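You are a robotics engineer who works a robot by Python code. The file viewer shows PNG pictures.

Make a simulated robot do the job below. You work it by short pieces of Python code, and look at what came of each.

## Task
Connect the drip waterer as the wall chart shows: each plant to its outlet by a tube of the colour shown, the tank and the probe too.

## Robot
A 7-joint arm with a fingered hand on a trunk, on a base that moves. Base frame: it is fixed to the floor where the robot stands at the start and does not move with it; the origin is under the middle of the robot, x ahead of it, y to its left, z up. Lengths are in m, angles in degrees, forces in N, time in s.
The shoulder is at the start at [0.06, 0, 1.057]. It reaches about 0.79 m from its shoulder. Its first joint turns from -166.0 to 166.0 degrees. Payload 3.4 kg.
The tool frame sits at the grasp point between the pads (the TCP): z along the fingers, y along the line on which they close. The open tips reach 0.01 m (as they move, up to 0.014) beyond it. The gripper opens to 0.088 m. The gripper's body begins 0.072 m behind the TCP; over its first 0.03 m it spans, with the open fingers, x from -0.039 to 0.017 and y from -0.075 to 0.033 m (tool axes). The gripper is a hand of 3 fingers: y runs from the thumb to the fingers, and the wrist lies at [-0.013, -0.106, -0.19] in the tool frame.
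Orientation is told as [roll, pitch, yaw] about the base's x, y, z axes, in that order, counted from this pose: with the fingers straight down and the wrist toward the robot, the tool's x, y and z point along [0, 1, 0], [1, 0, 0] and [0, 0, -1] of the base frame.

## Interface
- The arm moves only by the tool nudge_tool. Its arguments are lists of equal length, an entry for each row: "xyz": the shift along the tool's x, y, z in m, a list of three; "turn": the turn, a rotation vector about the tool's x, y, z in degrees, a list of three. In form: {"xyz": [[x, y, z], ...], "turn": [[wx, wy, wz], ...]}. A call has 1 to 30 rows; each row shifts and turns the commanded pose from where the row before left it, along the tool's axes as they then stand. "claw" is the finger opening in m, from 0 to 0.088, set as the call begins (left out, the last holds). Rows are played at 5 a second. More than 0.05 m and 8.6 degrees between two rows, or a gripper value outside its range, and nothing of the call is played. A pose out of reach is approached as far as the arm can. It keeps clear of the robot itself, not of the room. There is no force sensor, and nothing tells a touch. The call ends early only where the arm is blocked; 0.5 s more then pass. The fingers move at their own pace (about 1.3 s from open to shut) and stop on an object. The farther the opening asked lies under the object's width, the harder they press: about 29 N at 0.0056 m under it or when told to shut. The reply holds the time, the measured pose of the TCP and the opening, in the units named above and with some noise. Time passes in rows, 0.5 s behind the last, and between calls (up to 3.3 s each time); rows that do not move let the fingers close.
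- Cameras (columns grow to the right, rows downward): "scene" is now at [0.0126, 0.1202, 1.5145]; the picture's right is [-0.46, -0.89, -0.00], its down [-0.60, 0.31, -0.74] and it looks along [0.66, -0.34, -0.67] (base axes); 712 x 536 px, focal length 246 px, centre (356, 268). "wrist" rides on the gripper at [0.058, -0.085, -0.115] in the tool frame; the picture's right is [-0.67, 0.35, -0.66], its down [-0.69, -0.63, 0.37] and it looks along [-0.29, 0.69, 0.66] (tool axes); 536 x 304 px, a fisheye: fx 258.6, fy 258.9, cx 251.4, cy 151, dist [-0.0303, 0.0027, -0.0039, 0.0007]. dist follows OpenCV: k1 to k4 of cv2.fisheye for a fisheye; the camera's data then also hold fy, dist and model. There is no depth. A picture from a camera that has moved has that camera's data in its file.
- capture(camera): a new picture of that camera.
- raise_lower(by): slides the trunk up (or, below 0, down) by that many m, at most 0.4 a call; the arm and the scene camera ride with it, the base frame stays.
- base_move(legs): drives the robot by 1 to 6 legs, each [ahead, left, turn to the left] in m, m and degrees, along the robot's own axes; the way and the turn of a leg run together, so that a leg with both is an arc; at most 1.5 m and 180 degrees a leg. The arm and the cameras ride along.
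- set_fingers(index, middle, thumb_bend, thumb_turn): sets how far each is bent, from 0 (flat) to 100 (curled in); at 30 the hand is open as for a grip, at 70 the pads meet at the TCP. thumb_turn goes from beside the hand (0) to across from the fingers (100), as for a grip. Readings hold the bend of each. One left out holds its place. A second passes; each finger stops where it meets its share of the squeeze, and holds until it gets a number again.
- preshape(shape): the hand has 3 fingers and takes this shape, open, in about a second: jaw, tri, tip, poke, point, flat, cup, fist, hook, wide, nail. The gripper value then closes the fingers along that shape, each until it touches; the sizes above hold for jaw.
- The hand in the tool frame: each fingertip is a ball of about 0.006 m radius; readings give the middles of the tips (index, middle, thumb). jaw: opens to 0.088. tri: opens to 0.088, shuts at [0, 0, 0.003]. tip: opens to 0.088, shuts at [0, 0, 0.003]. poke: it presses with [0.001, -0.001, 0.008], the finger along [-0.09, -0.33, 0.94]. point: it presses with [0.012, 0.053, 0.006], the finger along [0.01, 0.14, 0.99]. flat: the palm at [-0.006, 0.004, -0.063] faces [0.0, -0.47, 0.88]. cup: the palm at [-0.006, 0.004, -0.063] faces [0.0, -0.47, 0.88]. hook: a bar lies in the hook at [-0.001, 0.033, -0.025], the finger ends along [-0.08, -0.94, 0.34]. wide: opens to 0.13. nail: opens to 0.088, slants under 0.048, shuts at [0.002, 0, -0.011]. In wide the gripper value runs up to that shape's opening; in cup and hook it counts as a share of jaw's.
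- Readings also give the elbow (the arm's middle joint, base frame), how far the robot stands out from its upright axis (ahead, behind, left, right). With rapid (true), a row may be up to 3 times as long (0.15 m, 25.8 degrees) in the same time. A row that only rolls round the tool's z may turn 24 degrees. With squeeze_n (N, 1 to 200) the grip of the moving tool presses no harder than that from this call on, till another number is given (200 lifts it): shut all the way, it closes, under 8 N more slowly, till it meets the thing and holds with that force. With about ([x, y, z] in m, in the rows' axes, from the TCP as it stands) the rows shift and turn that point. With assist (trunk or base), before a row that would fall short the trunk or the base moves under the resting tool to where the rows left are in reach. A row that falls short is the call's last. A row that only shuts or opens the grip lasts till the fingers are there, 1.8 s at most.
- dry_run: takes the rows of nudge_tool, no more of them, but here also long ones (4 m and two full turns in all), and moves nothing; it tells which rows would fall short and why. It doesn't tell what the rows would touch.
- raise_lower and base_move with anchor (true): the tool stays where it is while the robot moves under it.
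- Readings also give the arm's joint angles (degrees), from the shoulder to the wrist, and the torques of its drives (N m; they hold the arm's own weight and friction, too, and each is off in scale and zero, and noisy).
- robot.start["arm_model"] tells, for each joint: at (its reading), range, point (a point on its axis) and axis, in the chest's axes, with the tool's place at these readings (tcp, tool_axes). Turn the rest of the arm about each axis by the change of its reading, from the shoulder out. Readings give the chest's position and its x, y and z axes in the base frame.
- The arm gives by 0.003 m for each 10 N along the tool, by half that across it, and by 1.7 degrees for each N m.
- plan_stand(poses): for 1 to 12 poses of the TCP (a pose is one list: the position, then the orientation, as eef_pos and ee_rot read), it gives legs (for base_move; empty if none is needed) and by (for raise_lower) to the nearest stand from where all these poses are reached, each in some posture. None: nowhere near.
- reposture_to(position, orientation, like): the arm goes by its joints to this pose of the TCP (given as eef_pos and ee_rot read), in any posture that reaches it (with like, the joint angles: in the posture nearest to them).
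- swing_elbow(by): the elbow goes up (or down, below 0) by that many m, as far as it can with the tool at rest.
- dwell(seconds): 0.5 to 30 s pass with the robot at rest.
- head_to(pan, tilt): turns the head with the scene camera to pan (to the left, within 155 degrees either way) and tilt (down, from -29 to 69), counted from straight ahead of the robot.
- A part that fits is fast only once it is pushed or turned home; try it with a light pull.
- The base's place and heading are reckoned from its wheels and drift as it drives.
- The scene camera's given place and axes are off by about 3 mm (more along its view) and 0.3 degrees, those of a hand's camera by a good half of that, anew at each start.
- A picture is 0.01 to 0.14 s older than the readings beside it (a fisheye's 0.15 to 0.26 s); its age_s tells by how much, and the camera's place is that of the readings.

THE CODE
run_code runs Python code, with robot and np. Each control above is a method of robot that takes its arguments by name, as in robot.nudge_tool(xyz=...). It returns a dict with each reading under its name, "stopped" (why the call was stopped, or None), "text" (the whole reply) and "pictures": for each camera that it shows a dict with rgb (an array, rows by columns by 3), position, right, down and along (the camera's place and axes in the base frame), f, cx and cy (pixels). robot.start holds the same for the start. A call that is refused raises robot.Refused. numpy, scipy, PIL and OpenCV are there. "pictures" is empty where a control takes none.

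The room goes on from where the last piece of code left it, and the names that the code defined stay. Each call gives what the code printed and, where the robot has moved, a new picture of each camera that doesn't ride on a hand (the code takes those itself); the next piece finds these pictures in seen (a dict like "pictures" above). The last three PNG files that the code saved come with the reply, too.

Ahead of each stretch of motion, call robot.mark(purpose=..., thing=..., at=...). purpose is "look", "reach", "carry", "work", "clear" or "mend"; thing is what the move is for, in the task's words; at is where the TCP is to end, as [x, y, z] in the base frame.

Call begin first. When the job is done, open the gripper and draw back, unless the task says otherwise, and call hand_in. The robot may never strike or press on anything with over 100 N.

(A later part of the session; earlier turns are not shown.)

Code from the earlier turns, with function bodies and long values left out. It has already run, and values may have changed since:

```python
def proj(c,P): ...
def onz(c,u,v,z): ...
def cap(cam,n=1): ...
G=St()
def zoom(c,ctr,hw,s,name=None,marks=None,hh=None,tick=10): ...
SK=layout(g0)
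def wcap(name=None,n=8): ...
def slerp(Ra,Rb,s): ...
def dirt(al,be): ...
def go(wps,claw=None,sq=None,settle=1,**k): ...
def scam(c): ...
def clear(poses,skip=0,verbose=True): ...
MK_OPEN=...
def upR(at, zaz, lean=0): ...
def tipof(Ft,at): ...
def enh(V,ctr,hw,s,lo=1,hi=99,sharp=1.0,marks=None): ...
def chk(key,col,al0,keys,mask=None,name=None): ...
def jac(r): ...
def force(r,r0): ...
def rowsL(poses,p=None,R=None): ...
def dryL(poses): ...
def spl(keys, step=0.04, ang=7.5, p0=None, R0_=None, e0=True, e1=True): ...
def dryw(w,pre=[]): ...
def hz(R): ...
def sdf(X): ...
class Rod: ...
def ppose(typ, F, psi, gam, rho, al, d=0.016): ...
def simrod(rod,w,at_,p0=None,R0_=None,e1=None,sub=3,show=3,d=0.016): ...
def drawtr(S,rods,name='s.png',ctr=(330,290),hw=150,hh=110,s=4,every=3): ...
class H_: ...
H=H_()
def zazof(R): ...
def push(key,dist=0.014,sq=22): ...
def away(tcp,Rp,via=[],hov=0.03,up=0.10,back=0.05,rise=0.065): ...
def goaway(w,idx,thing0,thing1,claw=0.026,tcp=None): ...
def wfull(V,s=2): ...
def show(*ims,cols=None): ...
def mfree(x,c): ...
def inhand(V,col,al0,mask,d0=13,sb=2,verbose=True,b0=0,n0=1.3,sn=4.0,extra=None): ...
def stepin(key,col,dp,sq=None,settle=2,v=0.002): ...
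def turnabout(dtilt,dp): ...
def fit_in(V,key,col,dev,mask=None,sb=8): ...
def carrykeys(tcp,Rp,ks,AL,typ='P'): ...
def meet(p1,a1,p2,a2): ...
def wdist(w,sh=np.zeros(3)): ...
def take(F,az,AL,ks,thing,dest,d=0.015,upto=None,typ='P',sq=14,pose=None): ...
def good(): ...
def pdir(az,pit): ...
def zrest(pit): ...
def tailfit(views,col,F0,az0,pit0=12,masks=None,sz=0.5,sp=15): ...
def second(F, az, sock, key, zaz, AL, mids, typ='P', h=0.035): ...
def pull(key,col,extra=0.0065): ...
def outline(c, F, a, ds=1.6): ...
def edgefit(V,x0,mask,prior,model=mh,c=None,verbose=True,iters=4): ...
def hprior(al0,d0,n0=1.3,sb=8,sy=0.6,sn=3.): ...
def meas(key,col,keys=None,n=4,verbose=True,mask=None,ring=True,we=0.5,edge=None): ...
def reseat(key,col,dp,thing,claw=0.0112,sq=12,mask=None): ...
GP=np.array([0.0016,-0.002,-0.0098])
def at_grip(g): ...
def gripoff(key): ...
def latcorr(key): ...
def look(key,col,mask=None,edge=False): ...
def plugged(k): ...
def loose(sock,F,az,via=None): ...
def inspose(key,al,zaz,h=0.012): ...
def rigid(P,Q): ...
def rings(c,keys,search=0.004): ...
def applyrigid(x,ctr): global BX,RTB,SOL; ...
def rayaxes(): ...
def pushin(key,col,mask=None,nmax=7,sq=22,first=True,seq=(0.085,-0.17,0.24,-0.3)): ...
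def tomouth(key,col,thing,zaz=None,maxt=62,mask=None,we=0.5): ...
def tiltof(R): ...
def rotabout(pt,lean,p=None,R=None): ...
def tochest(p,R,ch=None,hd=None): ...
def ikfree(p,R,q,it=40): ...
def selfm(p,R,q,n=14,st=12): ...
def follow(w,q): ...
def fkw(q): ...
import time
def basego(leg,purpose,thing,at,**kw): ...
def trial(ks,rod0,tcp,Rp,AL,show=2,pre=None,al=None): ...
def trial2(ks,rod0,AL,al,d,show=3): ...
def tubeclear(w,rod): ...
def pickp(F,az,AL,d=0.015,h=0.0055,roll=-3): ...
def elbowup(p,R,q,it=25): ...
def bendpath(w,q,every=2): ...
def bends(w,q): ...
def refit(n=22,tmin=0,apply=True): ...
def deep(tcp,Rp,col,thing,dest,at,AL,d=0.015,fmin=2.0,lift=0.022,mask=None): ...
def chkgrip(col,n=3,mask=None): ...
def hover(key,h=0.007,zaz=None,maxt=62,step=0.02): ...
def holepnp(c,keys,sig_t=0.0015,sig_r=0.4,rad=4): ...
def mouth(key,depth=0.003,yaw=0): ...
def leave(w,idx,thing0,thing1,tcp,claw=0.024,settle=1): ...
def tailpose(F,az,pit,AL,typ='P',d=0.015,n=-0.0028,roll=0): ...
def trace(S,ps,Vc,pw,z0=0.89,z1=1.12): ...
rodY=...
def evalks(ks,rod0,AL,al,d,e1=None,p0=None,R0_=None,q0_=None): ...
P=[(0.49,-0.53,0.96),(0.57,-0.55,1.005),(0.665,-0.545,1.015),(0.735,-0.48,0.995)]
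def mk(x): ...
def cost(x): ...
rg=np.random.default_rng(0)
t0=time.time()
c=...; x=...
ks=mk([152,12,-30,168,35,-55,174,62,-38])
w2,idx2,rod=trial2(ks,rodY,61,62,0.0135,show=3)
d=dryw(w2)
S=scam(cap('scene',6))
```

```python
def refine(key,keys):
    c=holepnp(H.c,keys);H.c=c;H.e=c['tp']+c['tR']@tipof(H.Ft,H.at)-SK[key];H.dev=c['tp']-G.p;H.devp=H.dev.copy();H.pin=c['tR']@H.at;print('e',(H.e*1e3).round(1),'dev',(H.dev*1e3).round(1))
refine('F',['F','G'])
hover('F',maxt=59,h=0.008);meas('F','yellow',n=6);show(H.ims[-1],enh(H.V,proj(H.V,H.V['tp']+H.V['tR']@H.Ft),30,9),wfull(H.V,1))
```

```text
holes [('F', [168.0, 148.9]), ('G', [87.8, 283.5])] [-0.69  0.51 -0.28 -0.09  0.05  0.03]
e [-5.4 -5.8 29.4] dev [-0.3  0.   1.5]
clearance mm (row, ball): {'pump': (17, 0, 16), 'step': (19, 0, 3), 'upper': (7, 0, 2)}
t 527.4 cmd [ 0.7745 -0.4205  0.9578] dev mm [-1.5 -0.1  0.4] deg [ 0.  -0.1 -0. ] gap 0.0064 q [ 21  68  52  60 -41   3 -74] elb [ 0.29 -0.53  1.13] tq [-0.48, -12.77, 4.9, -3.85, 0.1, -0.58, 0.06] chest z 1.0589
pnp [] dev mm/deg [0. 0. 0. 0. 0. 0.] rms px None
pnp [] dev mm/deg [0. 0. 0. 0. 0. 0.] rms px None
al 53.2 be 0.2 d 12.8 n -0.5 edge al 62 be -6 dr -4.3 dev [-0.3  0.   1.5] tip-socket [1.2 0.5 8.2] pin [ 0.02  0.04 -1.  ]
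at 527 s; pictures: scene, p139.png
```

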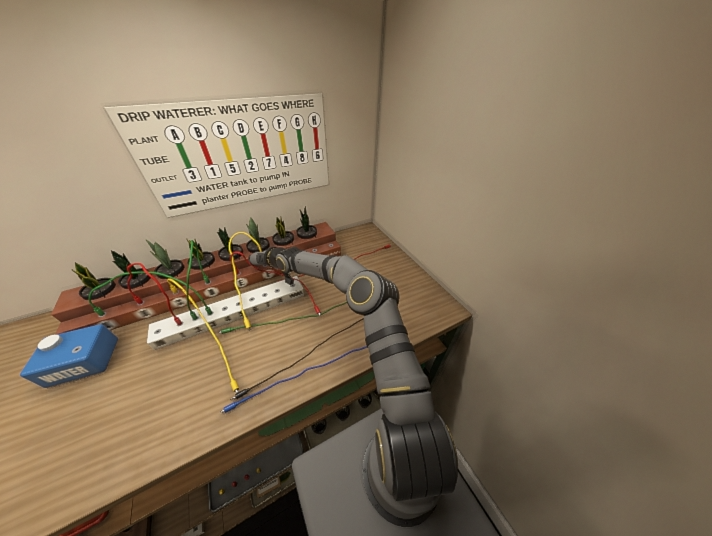

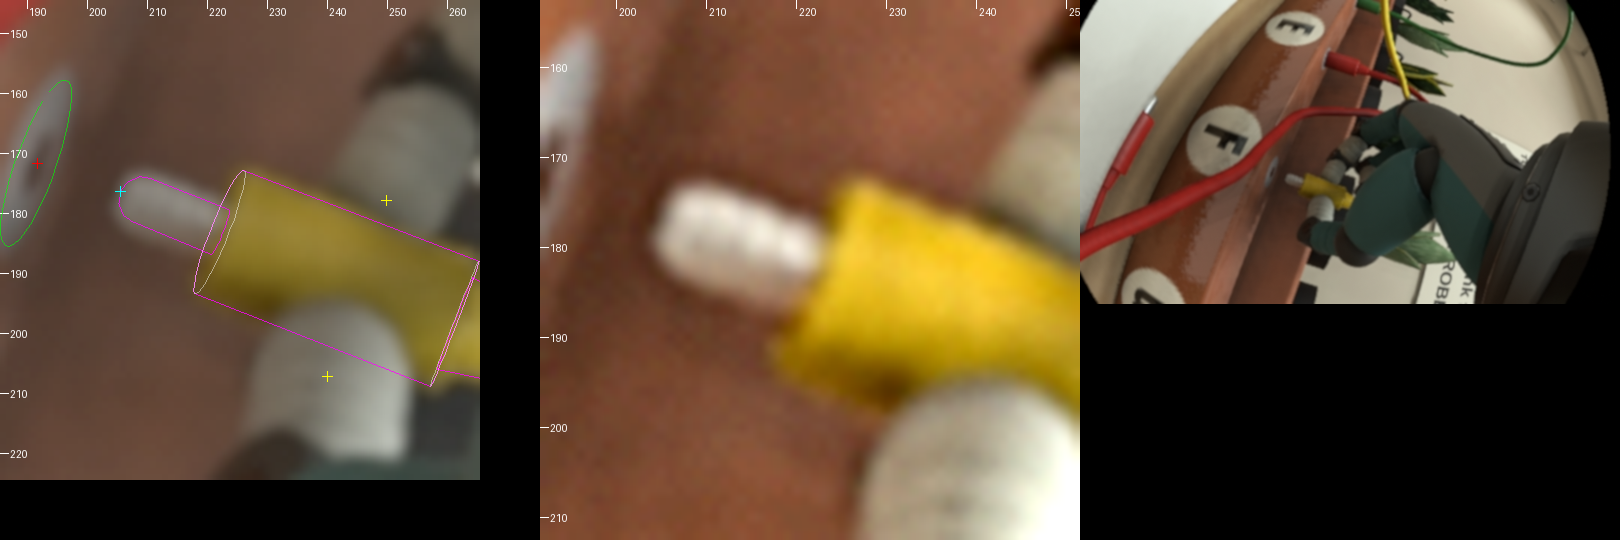

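```python
refine('F',['F'])
robot.mark(purpose='work',thing='yellow tube into plant F',at=(G.p+[0,0,-0.018]).tolist())
H.e=H.e-np.r_[rayaxes()[0]*0.001,0];mouth('F',0.003);meas('F','yellow',ring=False,edge=True);show(H.ims[-1],enh(H.V,proj(H.V,H.V['tp']+H.V['tR']@H.Ft),24,10))
```

```text
holes [] [0. 0. 0. 0. 0. 0.]
e [1.2 0.5 8.2] dev [-0.3  0.   1.5]
t 528.9 cmd [ 0.7743 -0.4208  0.9467] dev mm [-1.7 -0.9  0.8] deg [ 0.  -0.1 -0. ] gap 0.0064 q [ 21  69  52  60 -42   2 -74] elb [ 0.29 -0.52  1.13] tq [-0.45, -11.74, 4.91, -3.2, 0.09, -0.19, 0.05] chest z 1.0589
F [ 1.5 -0.2  1. ]
al 51.9 be 0.7 d 11.7 n 0.1 edge al 54 be 1 dr 0.5 dev [0. 0. 0.] tip-socket [ 4.7  0.8 -2.5] pin [ 0.13  0.06 -0.99]
at 529 s; pictures: scene, p140.png
```

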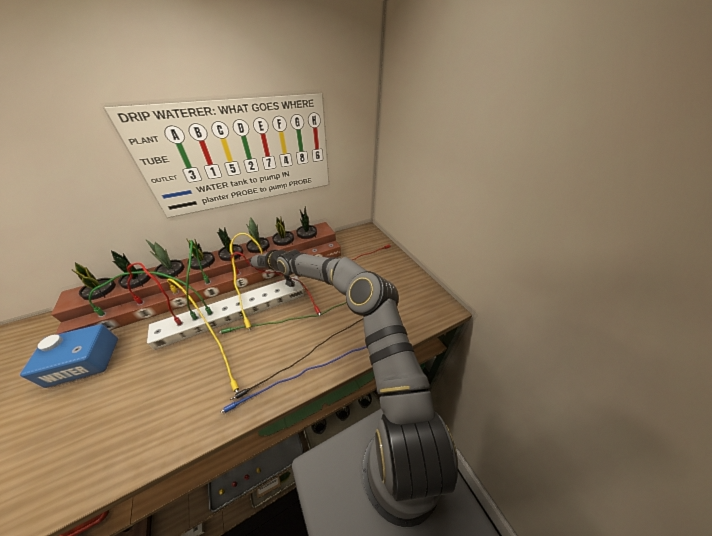

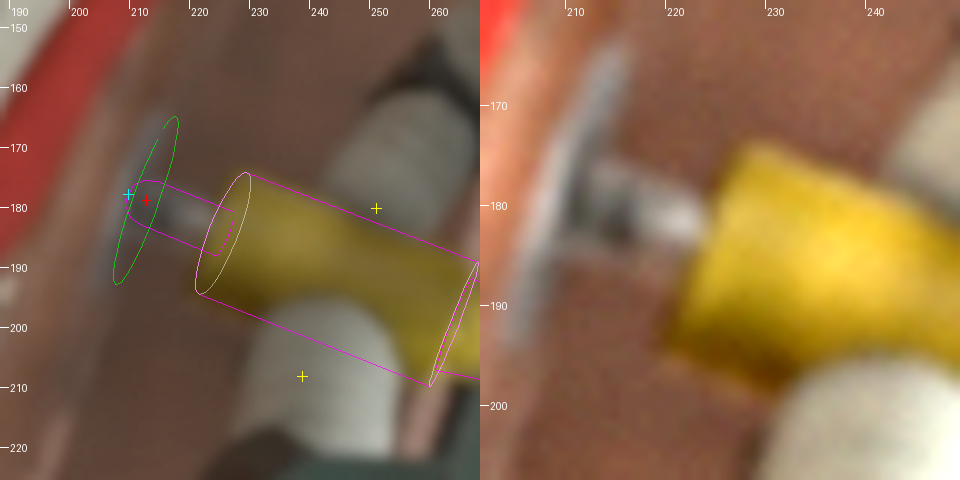

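```python
H.pin=H.pin*0.3+np.array([0,0,-0.7]);ok=pushin('F','yellow',nmax=3); show(*H.ims)
```

```text
lean [-0.01 -0.01] dz 5.2 t 530.3 F [-4.4  0.2  9.2] al 54 d 10.9 n -0.4 gap 0.0055 pin [0.11 0.05] grip [ 1.  -0.8 16.1] depth 3.9
lean [ 0.01 -0.03] dz 1.6 t 531.0 F [-2.2  0.4 10.1] al 52 d 9.8 n -0.3 gap 0.0055 pin [0.13 0.  ] grip [ 2.  -0.4 14.6] depth 4.0
lean [0.08 0.03] dz 0.8 t 531.9 F [-1.   0.2  9.3] al 51 d 9.6 n 0.1 gap 0.0055 pin [0.17 0.04] grip [-0.2 -1.3 14.4] depth 4.9
STOP
at 532 s; pictures: scene, p141.png
```

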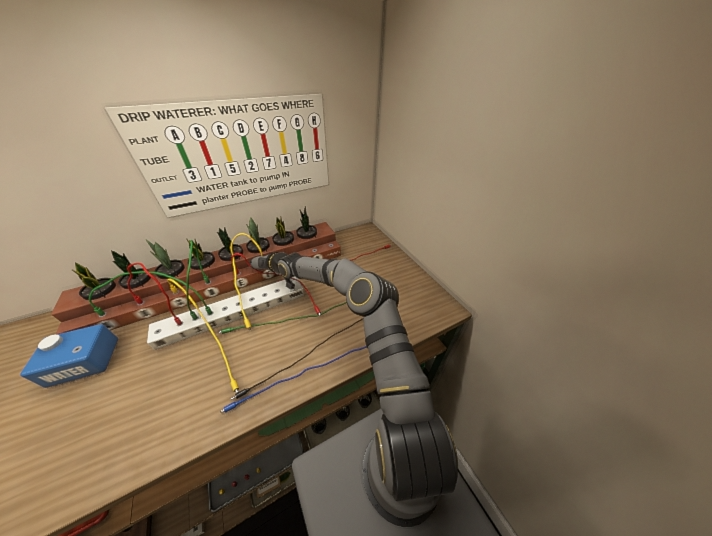

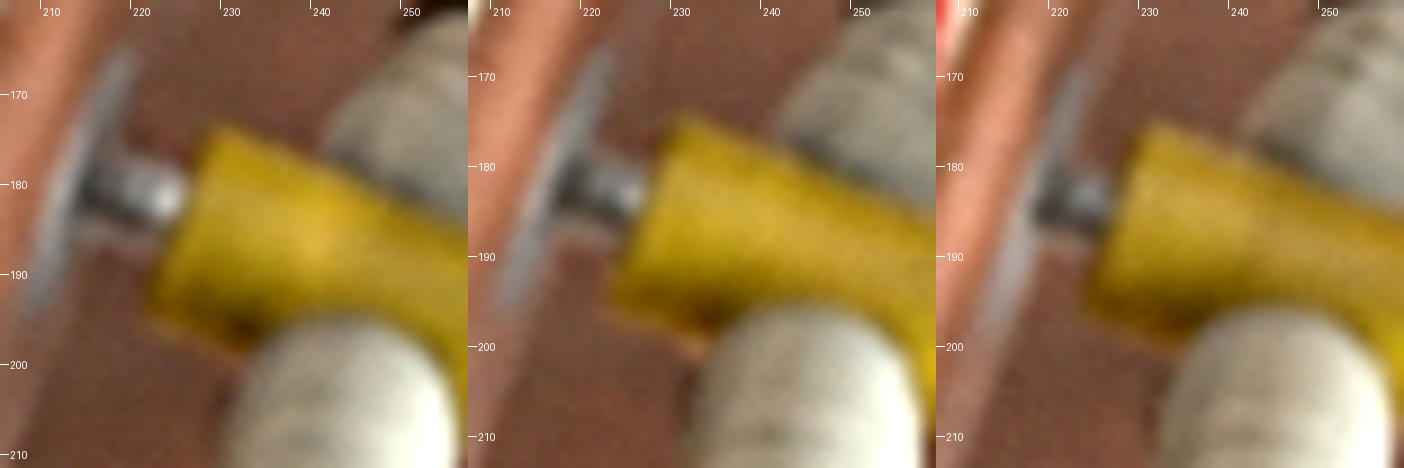

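```python
H.ims=[]
for k in range(2):
    r=go([(G.p-[0,0,0.0036],None,0.0018)],settle=1,quiet=True);look('F','yellow');clear([(np.array(r['eef_pos']),G.R)])
    if H.F[2]>14:break
show(*H.ims)
```

```text
t 532.5 F [-2.3  0.6 13.1] al 50 d 9.3 n 0.1 gap 0.0055 pin [0.17 0.03] grip [-0.2 -1.3 13.3] depth 6.6
clearance mm (row, ball): {'pump': (-4, 0, 16), 'step': (2, 0, 3), 'upper': (10, 0, 2)}
t 533.2 F [-4.8 -0.1 13. ] al 51 d 8.3 n -0.5 gap 0.0055 pin [0.17 0.04] grip [ 0.8 -1.6 10.7] depth 9.4
clearance mm (row, ball): {'pump': (-6, 0, 16), 'step': (-1, 0, 3), 'upper': (9, 0, 2)}
at 533 s; pictures: scene, p142.png
```

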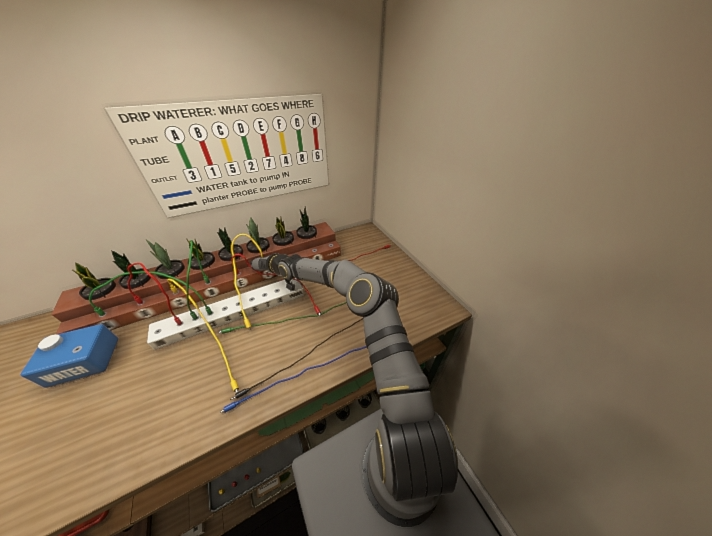

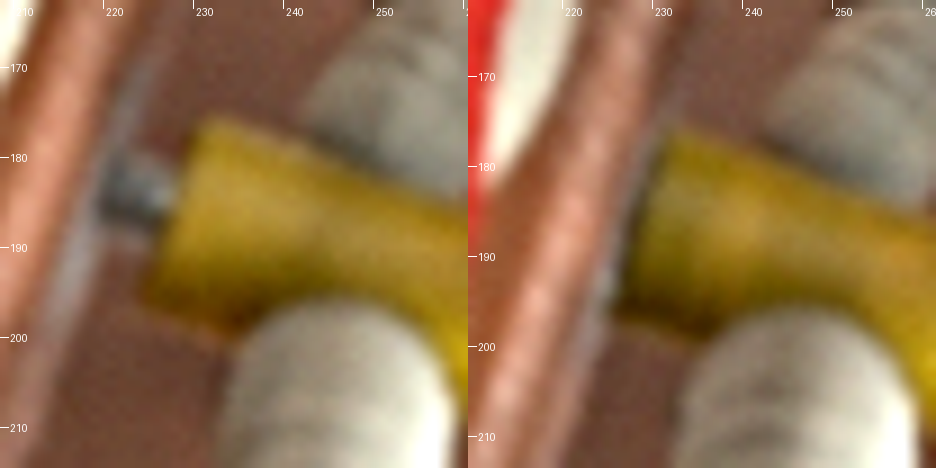

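```python
H.ims=[];r=pull('F','yellow',extra=0.0068);print((np.array(r['eef_pos'])-G.p)*1e3);S=scam(cap('scene',8));show(H.ims[-1],zoom(S,(270,290),80,7,hh=70,tick=10))
```

```text
pull F [ 0.2  0.5 -6.6]
[-0.7434 -1.4451 -2.4602]
at 535 s; pictures: scene, p143.png
```

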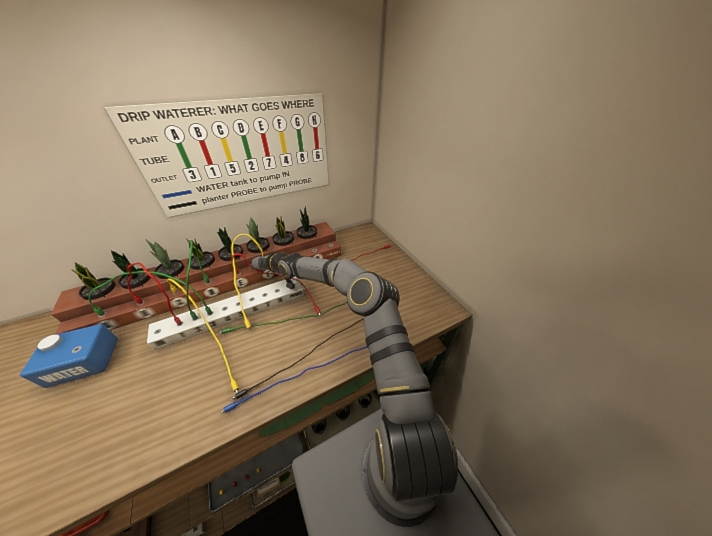

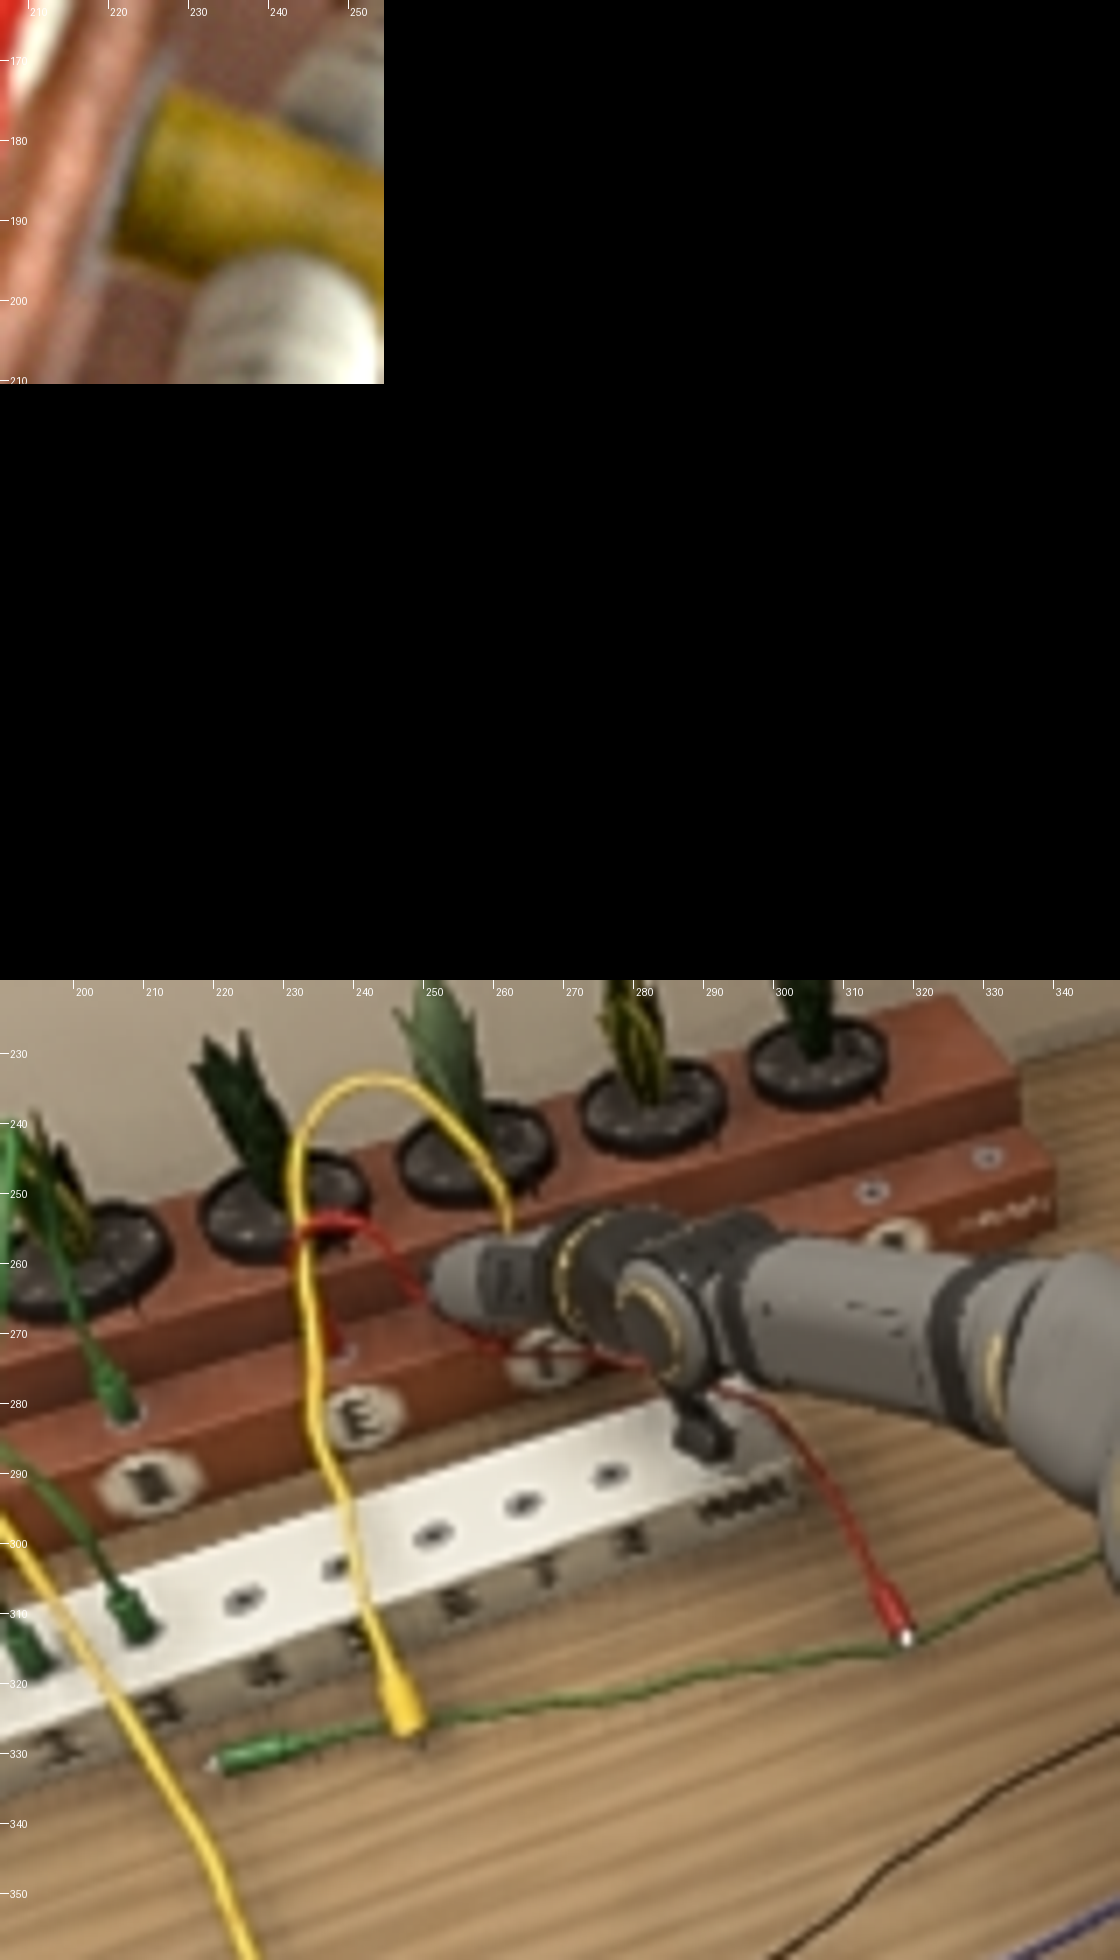

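```python
plugged('F')
F,az,pit,ims=tailfit([S],'yellow',onz(S,247.5,326.5,0.89),180,pit0=32,sp=15);print(F,az,pit)
AL=62;tcp,Rp=tailpose(F,az,pit,AL,d=0.015)
b=hz(G.R);keys=[(G.p-b*0.02+[0,0,0.018],None,2),(G.p-b*0.06+[0,0,0.07],slerp(G.R,Rp,0.06)),((0.60,-0.375,1.04),slerp(G.R,Rp,0.6)),(tcp+[-0.012,-0.008,0.075],Rp),(tcp+[-0.003,0,0.035],Rp,1.3)]
w,idx=spl(keys);d=dryw(w+[(tcp,Rp)]);clear(w[1:]+[(tcp,Rp)])
if not d.get('would fall short'):
    r=leave(w,idx,'yellow tube in plant F','yellow tube of plant F (free plug)',tcp,settle=2)
    V=wcap();S=scam(cap('scene',8));F,az,pit,ims=tailfit([V],'yellow',F,az,pit0=pit,masks=[MK_OPEN],sp=8);print(F,az,pit);show(wfull(H.Vrel,1),wfull(V),*ims);show(zoom(S,(270,290),80,6,hh=70,tick=10))
```

```text
fit [ 571.03 -287.06  889.18  174.65   39.57] rms 0.96
[ 0.571  -0.2871  0.8892] 174.65087674164957 39.56917043145889
14 rows (every 1): every row is in reach

clearance mm (row, ball): {'pump': (15, 12, 7), 'plugF': (9, 0, 0), 'table': (5, 12, 3)}
t 539.4 cmd [ 0.585  -0.2876  0.9211] dev mm [ 0.6 -0.5  0.5] deg [ 0.   0.1 -0.1] gap 0.025 q [ 24  63  65  74 -25  48 -72] elb [ 0.27 -0.53  1.16] tq [-0.46, -10.55, 5.49, -3.82, 0.39, -0.17, 0.03] chest z 1.0583
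fit [ 566.47 -290.79  888.79  178.81   36.42] rms 0.58
[ 0.5665 -0.2908  0.8888] 178.81310973817332 36.41588174084017
at 539 s; pictures: scene, p144.png, p145.png
```

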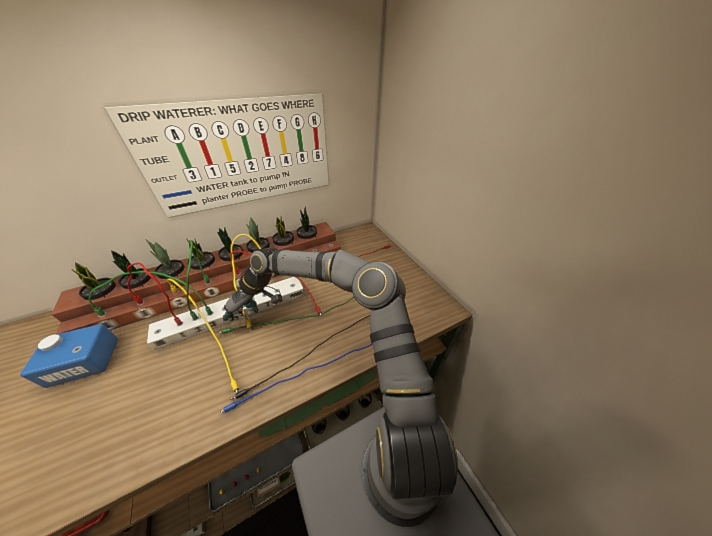

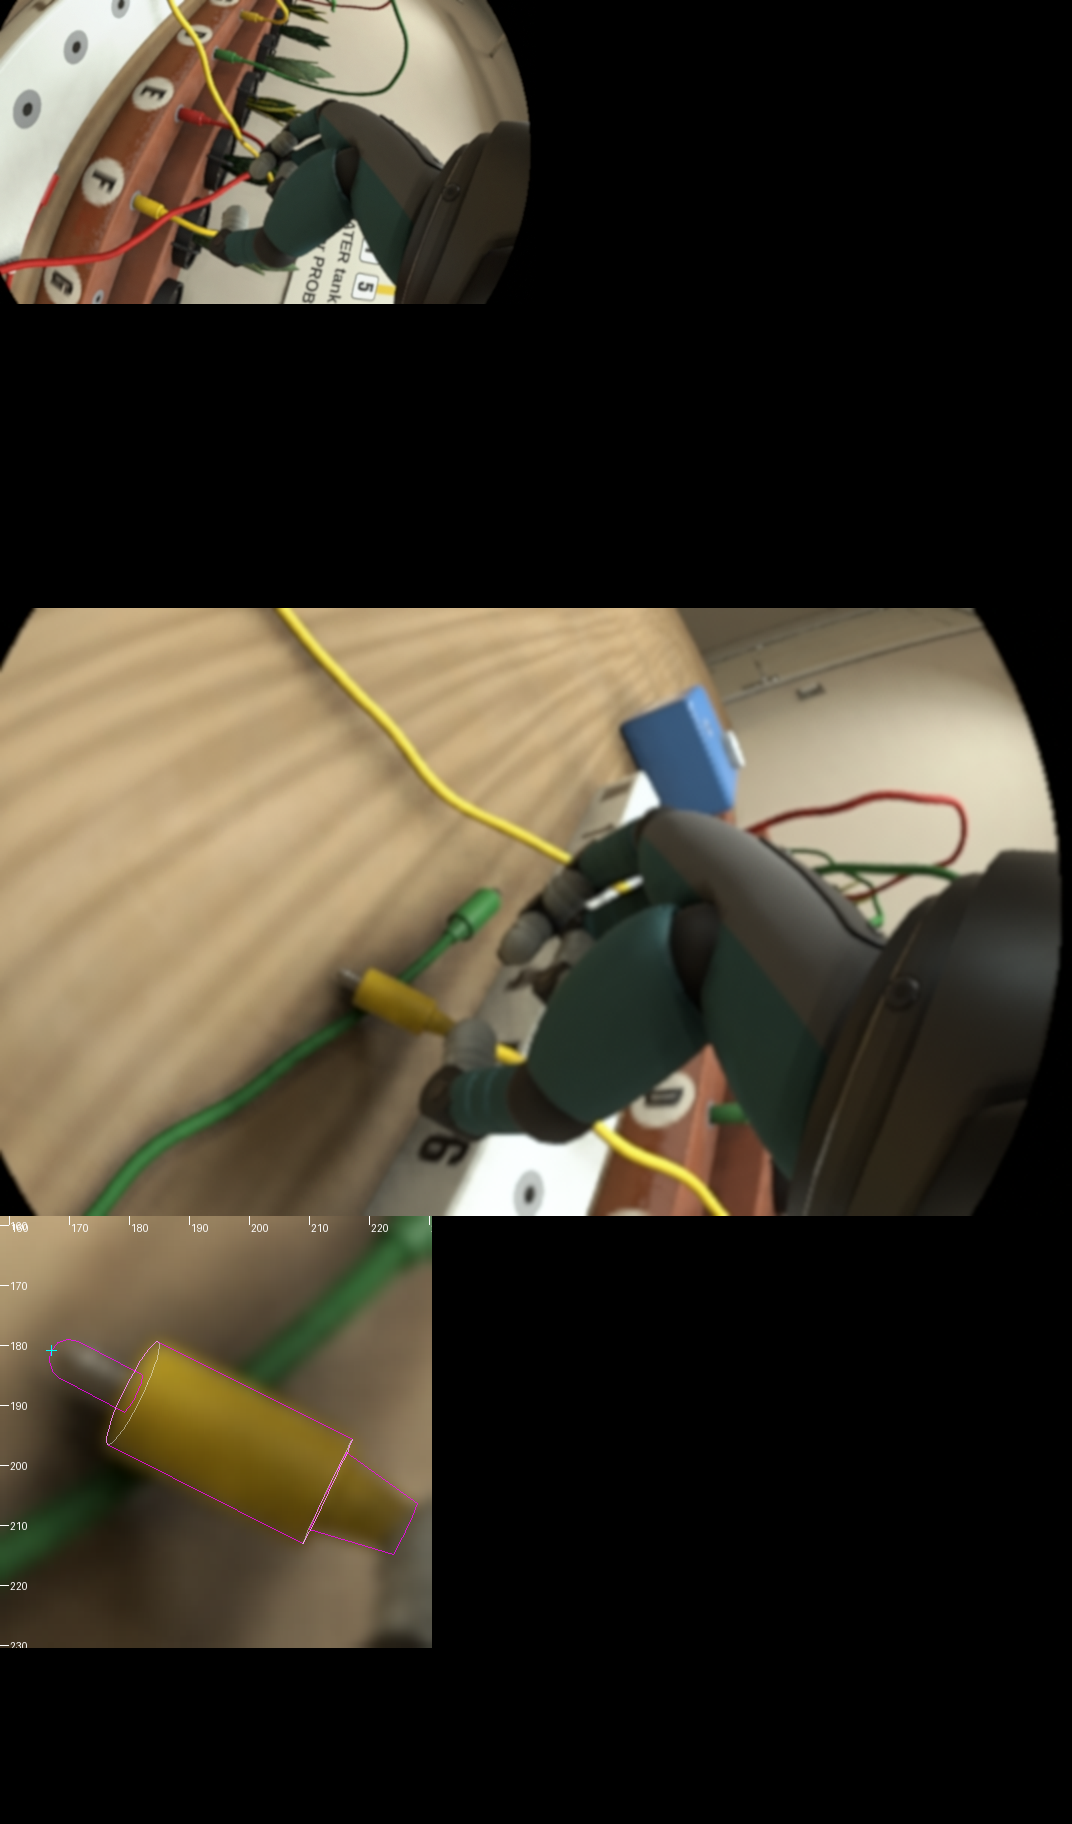

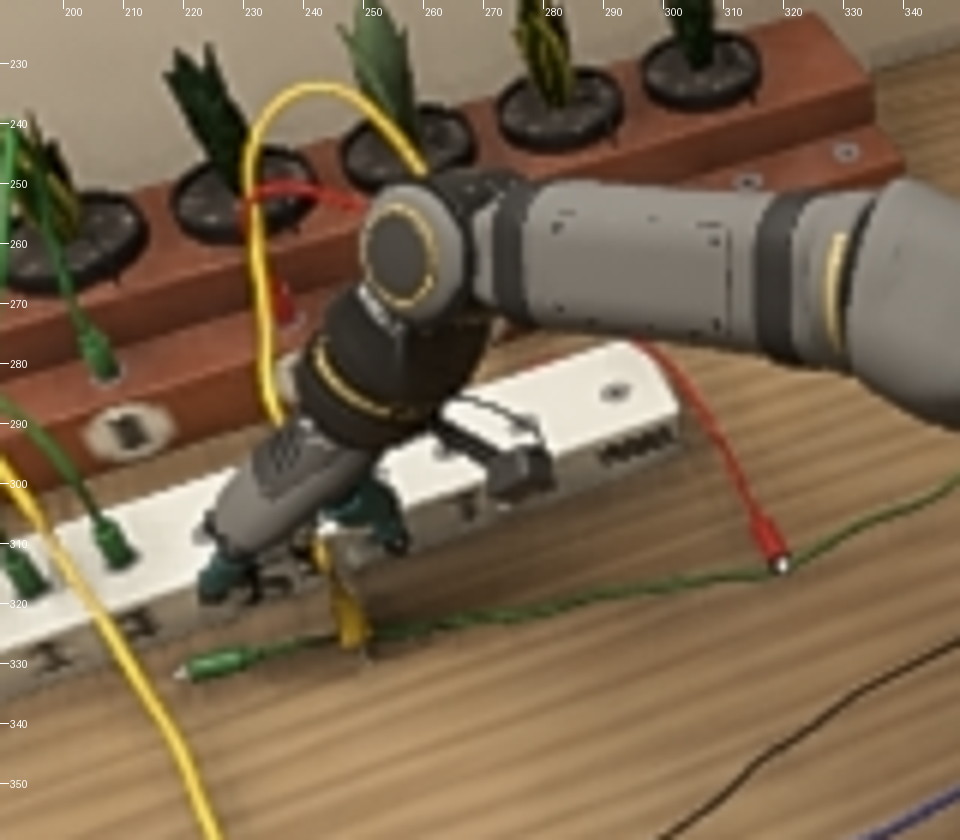

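```python
import inspect
import dis
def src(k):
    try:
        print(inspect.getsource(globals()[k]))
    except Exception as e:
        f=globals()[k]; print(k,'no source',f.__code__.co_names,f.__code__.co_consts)
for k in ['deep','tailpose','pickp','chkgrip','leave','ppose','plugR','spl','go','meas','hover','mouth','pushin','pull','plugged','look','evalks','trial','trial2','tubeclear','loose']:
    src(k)
```

```text
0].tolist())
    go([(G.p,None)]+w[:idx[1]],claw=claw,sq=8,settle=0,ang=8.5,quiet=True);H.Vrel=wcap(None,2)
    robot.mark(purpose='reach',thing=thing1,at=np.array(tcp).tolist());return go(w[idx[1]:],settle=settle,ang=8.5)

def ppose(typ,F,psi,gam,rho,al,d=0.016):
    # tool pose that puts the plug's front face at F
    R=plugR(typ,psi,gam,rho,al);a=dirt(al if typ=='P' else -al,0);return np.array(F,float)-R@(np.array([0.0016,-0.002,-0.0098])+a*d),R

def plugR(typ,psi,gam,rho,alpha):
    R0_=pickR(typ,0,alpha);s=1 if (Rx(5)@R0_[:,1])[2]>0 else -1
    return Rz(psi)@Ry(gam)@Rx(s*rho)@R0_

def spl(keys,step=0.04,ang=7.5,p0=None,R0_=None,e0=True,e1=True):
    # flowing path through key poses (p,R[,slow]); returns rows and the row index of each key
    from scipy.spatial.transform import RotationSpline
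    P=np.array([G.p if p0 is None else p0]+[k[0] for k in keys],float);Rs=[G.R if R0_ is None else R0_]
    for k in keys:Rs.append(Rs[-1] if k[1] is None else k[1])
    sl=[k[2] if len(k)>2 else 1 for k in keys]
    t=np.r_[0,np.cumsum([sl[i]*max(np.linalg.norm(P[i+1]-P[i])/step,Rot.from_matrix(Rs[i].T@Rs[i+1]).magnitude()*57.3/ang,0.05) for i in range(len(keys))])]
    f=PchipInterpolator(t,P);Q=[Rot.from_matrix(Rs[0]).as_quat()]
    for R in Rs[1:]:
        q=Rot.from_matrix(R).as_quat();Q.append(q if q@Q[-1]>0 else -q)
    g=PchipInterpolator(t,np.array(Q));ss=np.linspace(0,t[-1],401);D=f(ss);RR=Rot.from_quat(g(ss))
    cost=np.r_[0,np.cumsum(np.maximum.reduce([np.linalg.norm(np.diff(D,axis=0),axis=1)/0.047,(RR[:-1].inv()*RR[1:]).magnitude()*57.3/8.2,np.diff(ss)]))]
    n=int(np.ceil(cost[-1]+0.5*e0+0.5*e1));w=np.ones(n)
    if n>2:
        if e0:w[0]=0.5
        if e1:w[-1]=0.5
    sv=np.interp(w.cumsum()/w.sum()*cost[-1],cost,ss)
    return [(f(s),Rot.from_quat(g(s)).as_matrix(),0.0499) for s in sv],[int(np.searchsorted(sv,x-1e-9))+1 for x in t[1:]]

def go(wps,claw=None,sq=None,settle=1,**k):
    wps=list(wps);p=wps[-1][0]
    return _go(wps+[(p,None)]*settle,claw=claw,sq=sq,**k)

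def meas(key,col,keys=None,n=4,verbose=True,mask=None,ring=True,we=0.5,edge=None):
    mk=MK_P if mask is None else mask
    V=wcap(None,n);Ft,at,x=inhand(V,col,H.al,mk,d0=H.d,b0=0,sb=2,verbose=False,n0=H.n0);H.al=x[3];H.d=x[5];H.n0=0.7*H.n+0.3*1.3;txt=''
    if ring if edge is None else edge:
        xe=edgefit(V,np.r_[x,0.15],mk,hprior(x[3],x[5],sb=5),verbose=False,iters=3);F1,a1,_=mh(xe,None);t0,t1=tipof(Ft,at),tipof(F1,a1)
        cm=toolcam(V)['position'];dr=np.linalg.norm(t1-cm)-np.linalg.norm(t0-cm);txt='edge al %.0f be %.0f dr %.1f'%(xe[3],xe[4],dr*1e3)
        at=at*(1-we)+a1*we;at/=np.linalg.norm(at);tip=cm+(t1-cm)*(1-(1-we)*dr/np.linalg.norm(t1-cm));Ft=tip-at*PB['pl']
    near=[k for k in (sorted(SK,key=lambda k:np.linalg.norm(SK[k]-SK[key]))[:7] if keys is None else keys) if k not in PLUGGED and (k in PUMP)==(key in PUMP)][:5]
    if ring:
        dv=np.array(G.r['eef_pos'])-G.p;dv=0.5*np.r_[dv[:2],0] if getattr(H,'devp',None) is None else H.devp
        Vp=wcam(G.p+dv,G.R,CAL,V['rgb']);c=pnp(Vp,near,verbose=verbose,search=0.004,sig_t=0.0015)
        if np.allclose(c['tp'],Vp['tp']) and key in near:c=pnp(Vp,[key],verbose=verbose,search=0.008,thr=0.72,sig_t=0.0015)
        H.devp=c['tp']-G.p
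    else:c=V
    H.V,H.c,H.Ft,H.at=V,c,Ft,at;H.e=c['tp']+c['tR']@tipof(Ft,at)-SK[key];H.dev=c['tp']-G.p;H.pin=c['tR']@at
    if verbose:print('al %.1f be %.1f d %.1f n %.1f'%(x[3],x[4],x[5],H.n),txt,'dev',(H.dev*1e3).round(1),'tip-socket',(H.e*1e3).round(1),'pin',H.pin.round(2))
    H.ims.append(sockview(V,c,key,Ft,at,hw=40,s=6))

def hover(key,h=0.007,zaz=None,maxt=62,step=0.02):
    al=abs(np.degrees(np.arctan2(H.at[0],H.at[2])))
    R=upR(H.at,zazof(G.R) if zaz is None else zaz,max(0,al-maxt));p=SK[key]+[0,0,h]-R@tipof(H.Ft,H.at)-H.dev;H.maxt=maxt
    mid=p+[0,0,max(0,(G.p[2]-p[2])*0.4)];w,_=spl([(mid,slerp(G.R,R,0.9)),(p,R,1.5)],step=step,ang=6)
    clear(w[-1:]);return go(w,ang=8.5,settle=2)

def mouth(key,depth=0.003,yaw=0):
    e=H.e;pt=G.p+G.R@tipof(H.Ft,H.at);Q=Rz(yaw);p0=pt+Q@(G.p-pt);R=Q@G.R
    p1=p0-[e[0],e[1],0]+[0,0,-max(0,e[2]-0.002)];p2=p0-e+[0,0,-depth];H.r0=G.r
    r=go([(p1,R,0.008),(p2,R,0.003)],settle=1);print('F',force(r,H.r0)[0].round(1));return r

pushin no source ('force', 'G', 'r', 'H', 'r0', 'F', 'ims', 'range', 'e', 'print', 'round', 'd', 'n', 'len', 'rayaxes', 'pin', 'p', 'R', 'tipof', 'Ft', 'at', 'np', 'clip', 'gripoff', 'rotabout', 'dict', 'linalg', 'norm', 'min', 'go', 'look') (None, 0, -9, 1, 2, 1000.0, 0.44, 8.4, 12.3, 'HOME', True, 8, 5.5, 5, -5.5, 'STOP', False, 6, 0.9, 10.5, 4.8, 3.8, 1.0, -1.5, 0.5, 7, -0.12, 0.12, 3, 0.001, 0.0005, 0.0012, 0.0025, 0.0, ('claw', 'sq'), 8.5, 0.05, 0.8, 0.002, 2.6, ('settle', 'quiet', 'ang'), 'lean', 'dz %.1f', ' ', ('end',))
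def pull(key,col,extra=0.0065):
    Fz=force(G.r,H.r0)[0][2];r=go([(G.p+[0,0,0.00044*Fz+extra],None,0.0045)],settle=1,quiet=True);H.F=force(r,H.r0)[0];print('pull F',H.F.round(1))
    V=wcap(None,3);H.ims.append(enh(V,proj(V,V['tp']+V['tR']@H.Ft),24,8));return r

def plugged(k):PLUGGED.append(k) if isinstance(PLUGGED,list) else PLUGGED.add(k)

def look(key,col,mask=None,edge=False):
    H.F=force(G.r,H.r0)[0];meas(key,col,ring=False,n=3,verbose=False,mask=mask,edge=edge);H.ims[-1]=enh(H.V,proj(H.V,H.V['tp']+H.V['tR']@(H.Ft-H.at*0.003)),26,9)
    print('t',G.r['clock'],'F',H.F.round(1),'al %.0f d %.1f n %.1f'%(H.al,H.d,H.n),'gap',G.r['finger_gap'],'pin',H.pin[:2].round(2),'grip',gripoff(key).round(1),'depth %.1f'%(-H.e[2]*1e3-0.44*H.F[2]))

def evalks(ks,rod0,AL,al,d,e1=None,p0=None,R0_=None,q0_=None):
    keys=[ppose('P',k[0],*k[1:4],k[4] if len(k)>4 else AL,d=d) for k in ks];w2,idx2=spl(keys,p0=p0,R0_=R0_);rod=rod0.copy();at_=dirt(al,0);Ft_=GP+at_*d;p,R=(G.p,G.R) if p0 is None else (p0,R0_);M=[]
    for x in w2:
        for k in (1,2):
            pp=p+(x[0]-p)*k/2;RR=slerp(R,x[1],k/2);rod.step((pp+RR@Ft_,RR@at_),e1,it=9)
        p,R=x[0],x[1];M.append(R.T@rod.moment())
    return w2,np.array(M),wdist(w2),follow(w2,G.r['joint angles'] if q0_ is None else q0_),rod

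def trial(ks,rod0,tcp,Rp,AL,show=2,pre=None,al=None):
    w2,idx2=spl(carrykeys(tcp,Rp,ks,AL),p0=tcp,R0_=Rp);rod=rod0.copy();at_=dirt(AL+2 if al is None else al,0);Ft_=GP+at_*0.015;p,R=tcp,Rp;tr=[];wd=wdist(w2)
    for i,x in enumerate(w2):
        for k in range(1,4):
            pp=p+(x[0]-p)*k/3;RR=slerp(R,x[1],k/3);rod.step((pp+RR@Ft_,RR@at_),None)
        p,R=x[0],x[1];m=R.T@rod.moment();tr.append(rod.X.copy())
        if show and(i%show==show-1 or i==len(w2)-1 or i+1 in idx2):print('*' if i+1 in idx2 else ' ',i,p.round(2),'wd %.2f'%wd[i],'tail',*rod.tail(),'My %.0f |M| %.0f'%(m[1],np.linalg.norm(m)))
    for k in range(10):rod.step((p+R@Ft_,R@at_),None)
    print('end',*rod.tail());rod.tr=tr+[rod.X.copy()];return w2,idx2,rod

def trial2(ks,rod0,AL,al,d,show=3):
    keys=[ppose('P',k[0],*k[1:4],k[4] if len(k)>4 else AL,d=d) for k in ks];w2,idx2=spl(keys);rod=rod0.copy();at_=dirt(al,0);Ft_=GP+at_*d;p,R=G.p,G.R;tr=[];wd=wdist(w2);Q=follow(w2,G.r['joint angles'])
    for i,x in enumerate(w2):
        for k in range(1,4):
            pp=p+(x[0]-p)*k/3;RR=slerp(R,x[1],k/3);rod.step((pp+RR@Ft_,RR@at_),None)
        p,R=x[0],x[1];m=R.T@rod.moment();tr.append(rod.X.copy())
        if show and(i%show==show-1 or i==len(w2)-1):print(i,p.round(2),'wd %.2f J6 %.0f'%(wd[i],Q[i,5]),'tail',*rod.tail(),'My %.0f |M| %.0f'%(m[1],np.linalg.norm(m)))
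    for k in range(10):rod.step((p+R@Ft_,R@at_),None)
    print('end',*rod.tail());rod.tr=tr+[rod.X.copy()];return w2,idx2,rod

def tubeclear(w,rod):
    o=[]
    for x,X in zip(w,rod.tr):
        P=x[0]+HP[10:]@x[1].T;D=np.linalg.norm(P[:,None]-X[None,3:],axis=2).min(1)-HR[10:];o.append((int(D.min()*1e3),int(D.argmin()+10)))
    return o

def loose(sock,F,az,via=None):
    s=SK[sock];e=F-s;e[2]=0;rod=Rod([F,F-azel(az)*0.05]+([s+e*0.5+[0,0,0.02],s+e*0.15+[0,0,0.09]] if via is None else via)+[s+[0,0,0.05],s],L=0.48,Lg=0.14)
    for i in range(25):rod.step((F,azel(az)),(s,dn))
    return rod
at 539 s; pictures: none, as the robot has not moved
```

```python
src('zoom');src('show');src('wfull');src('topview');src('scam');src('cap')
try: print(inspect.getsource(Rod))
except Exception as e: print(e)
S=cap('scene',4)
V=wcap()
show(zoom(S,(330,290),150,4,hh=110),wfull(V))
```

```text
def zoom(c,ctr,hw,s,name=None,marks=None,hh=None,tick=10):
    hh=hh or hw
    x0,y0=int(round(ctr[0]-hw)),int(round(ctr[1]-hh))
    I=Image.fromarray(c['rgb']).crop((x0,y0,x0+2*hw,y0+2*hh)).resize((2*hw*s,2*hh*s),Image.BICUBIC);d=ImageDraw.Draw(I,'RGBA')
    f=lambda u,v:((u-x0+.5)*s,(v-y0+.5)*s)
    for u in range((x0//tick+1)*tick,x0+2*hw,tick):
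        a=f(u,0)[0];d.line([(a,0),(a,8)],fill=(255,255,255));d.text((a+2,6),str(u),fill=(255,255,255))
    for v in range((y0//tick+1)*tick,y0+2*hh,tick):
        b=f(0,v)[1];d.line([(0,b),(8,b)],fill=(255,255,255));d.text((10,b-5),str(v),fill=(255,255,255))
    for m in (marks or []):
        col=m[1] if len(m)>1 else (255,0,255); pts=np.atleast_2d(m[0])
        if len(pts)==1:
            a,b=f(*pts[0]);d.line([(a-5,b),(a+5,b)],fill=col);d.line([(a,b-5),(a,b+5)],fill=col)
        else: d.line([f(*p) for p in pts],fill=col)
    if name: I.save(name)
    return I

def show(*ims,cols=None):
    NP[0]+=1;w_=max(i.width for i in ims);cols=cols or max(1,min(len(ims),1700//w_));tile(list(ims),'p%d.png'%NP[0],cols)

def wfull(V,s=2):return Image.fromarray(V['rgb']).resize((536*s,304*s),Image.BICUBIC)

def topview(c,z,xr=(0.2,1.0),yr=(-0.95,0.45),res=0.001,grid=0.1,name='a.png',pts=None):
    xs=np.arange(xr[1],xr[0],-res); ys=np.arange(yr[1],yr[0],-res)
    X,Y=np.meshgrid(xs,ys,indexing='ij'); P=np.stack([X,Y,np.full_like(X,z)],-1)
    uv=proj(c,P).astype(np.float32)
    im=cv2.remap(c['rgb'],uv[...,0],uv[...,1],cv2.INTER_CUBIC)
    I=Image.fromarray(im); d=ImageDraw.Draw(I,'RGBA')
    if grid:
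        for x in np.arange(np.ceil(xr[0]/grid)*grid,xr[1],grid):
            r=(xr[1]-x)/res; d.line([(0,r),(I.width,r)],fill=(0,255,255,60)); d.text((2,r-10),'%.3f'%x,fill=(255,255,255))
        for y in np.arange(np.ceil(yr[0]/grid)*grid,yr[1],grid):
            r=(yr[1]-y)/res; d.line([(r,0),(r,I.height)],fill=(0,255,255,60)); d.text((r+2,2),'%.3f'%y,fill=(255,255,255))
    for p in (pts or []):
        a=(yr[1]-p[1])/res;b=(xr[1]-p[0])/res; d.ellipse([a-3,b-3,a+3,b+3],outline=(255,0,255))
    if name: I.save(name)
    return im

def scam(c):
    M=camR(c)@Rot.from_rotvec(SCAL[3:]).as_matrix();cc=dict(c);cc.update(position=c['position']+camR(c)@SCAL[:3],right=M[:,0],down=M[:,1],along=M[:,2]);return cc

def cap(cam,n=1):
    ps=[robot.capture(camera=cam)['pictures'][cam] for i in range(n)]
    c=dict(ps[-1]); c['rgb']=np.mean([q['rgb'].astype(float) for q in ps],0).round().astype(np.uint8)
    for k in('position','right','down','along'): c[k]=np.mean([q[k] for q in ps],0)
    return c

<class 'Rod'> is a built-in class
at 539 s; pictures: p146.png
```

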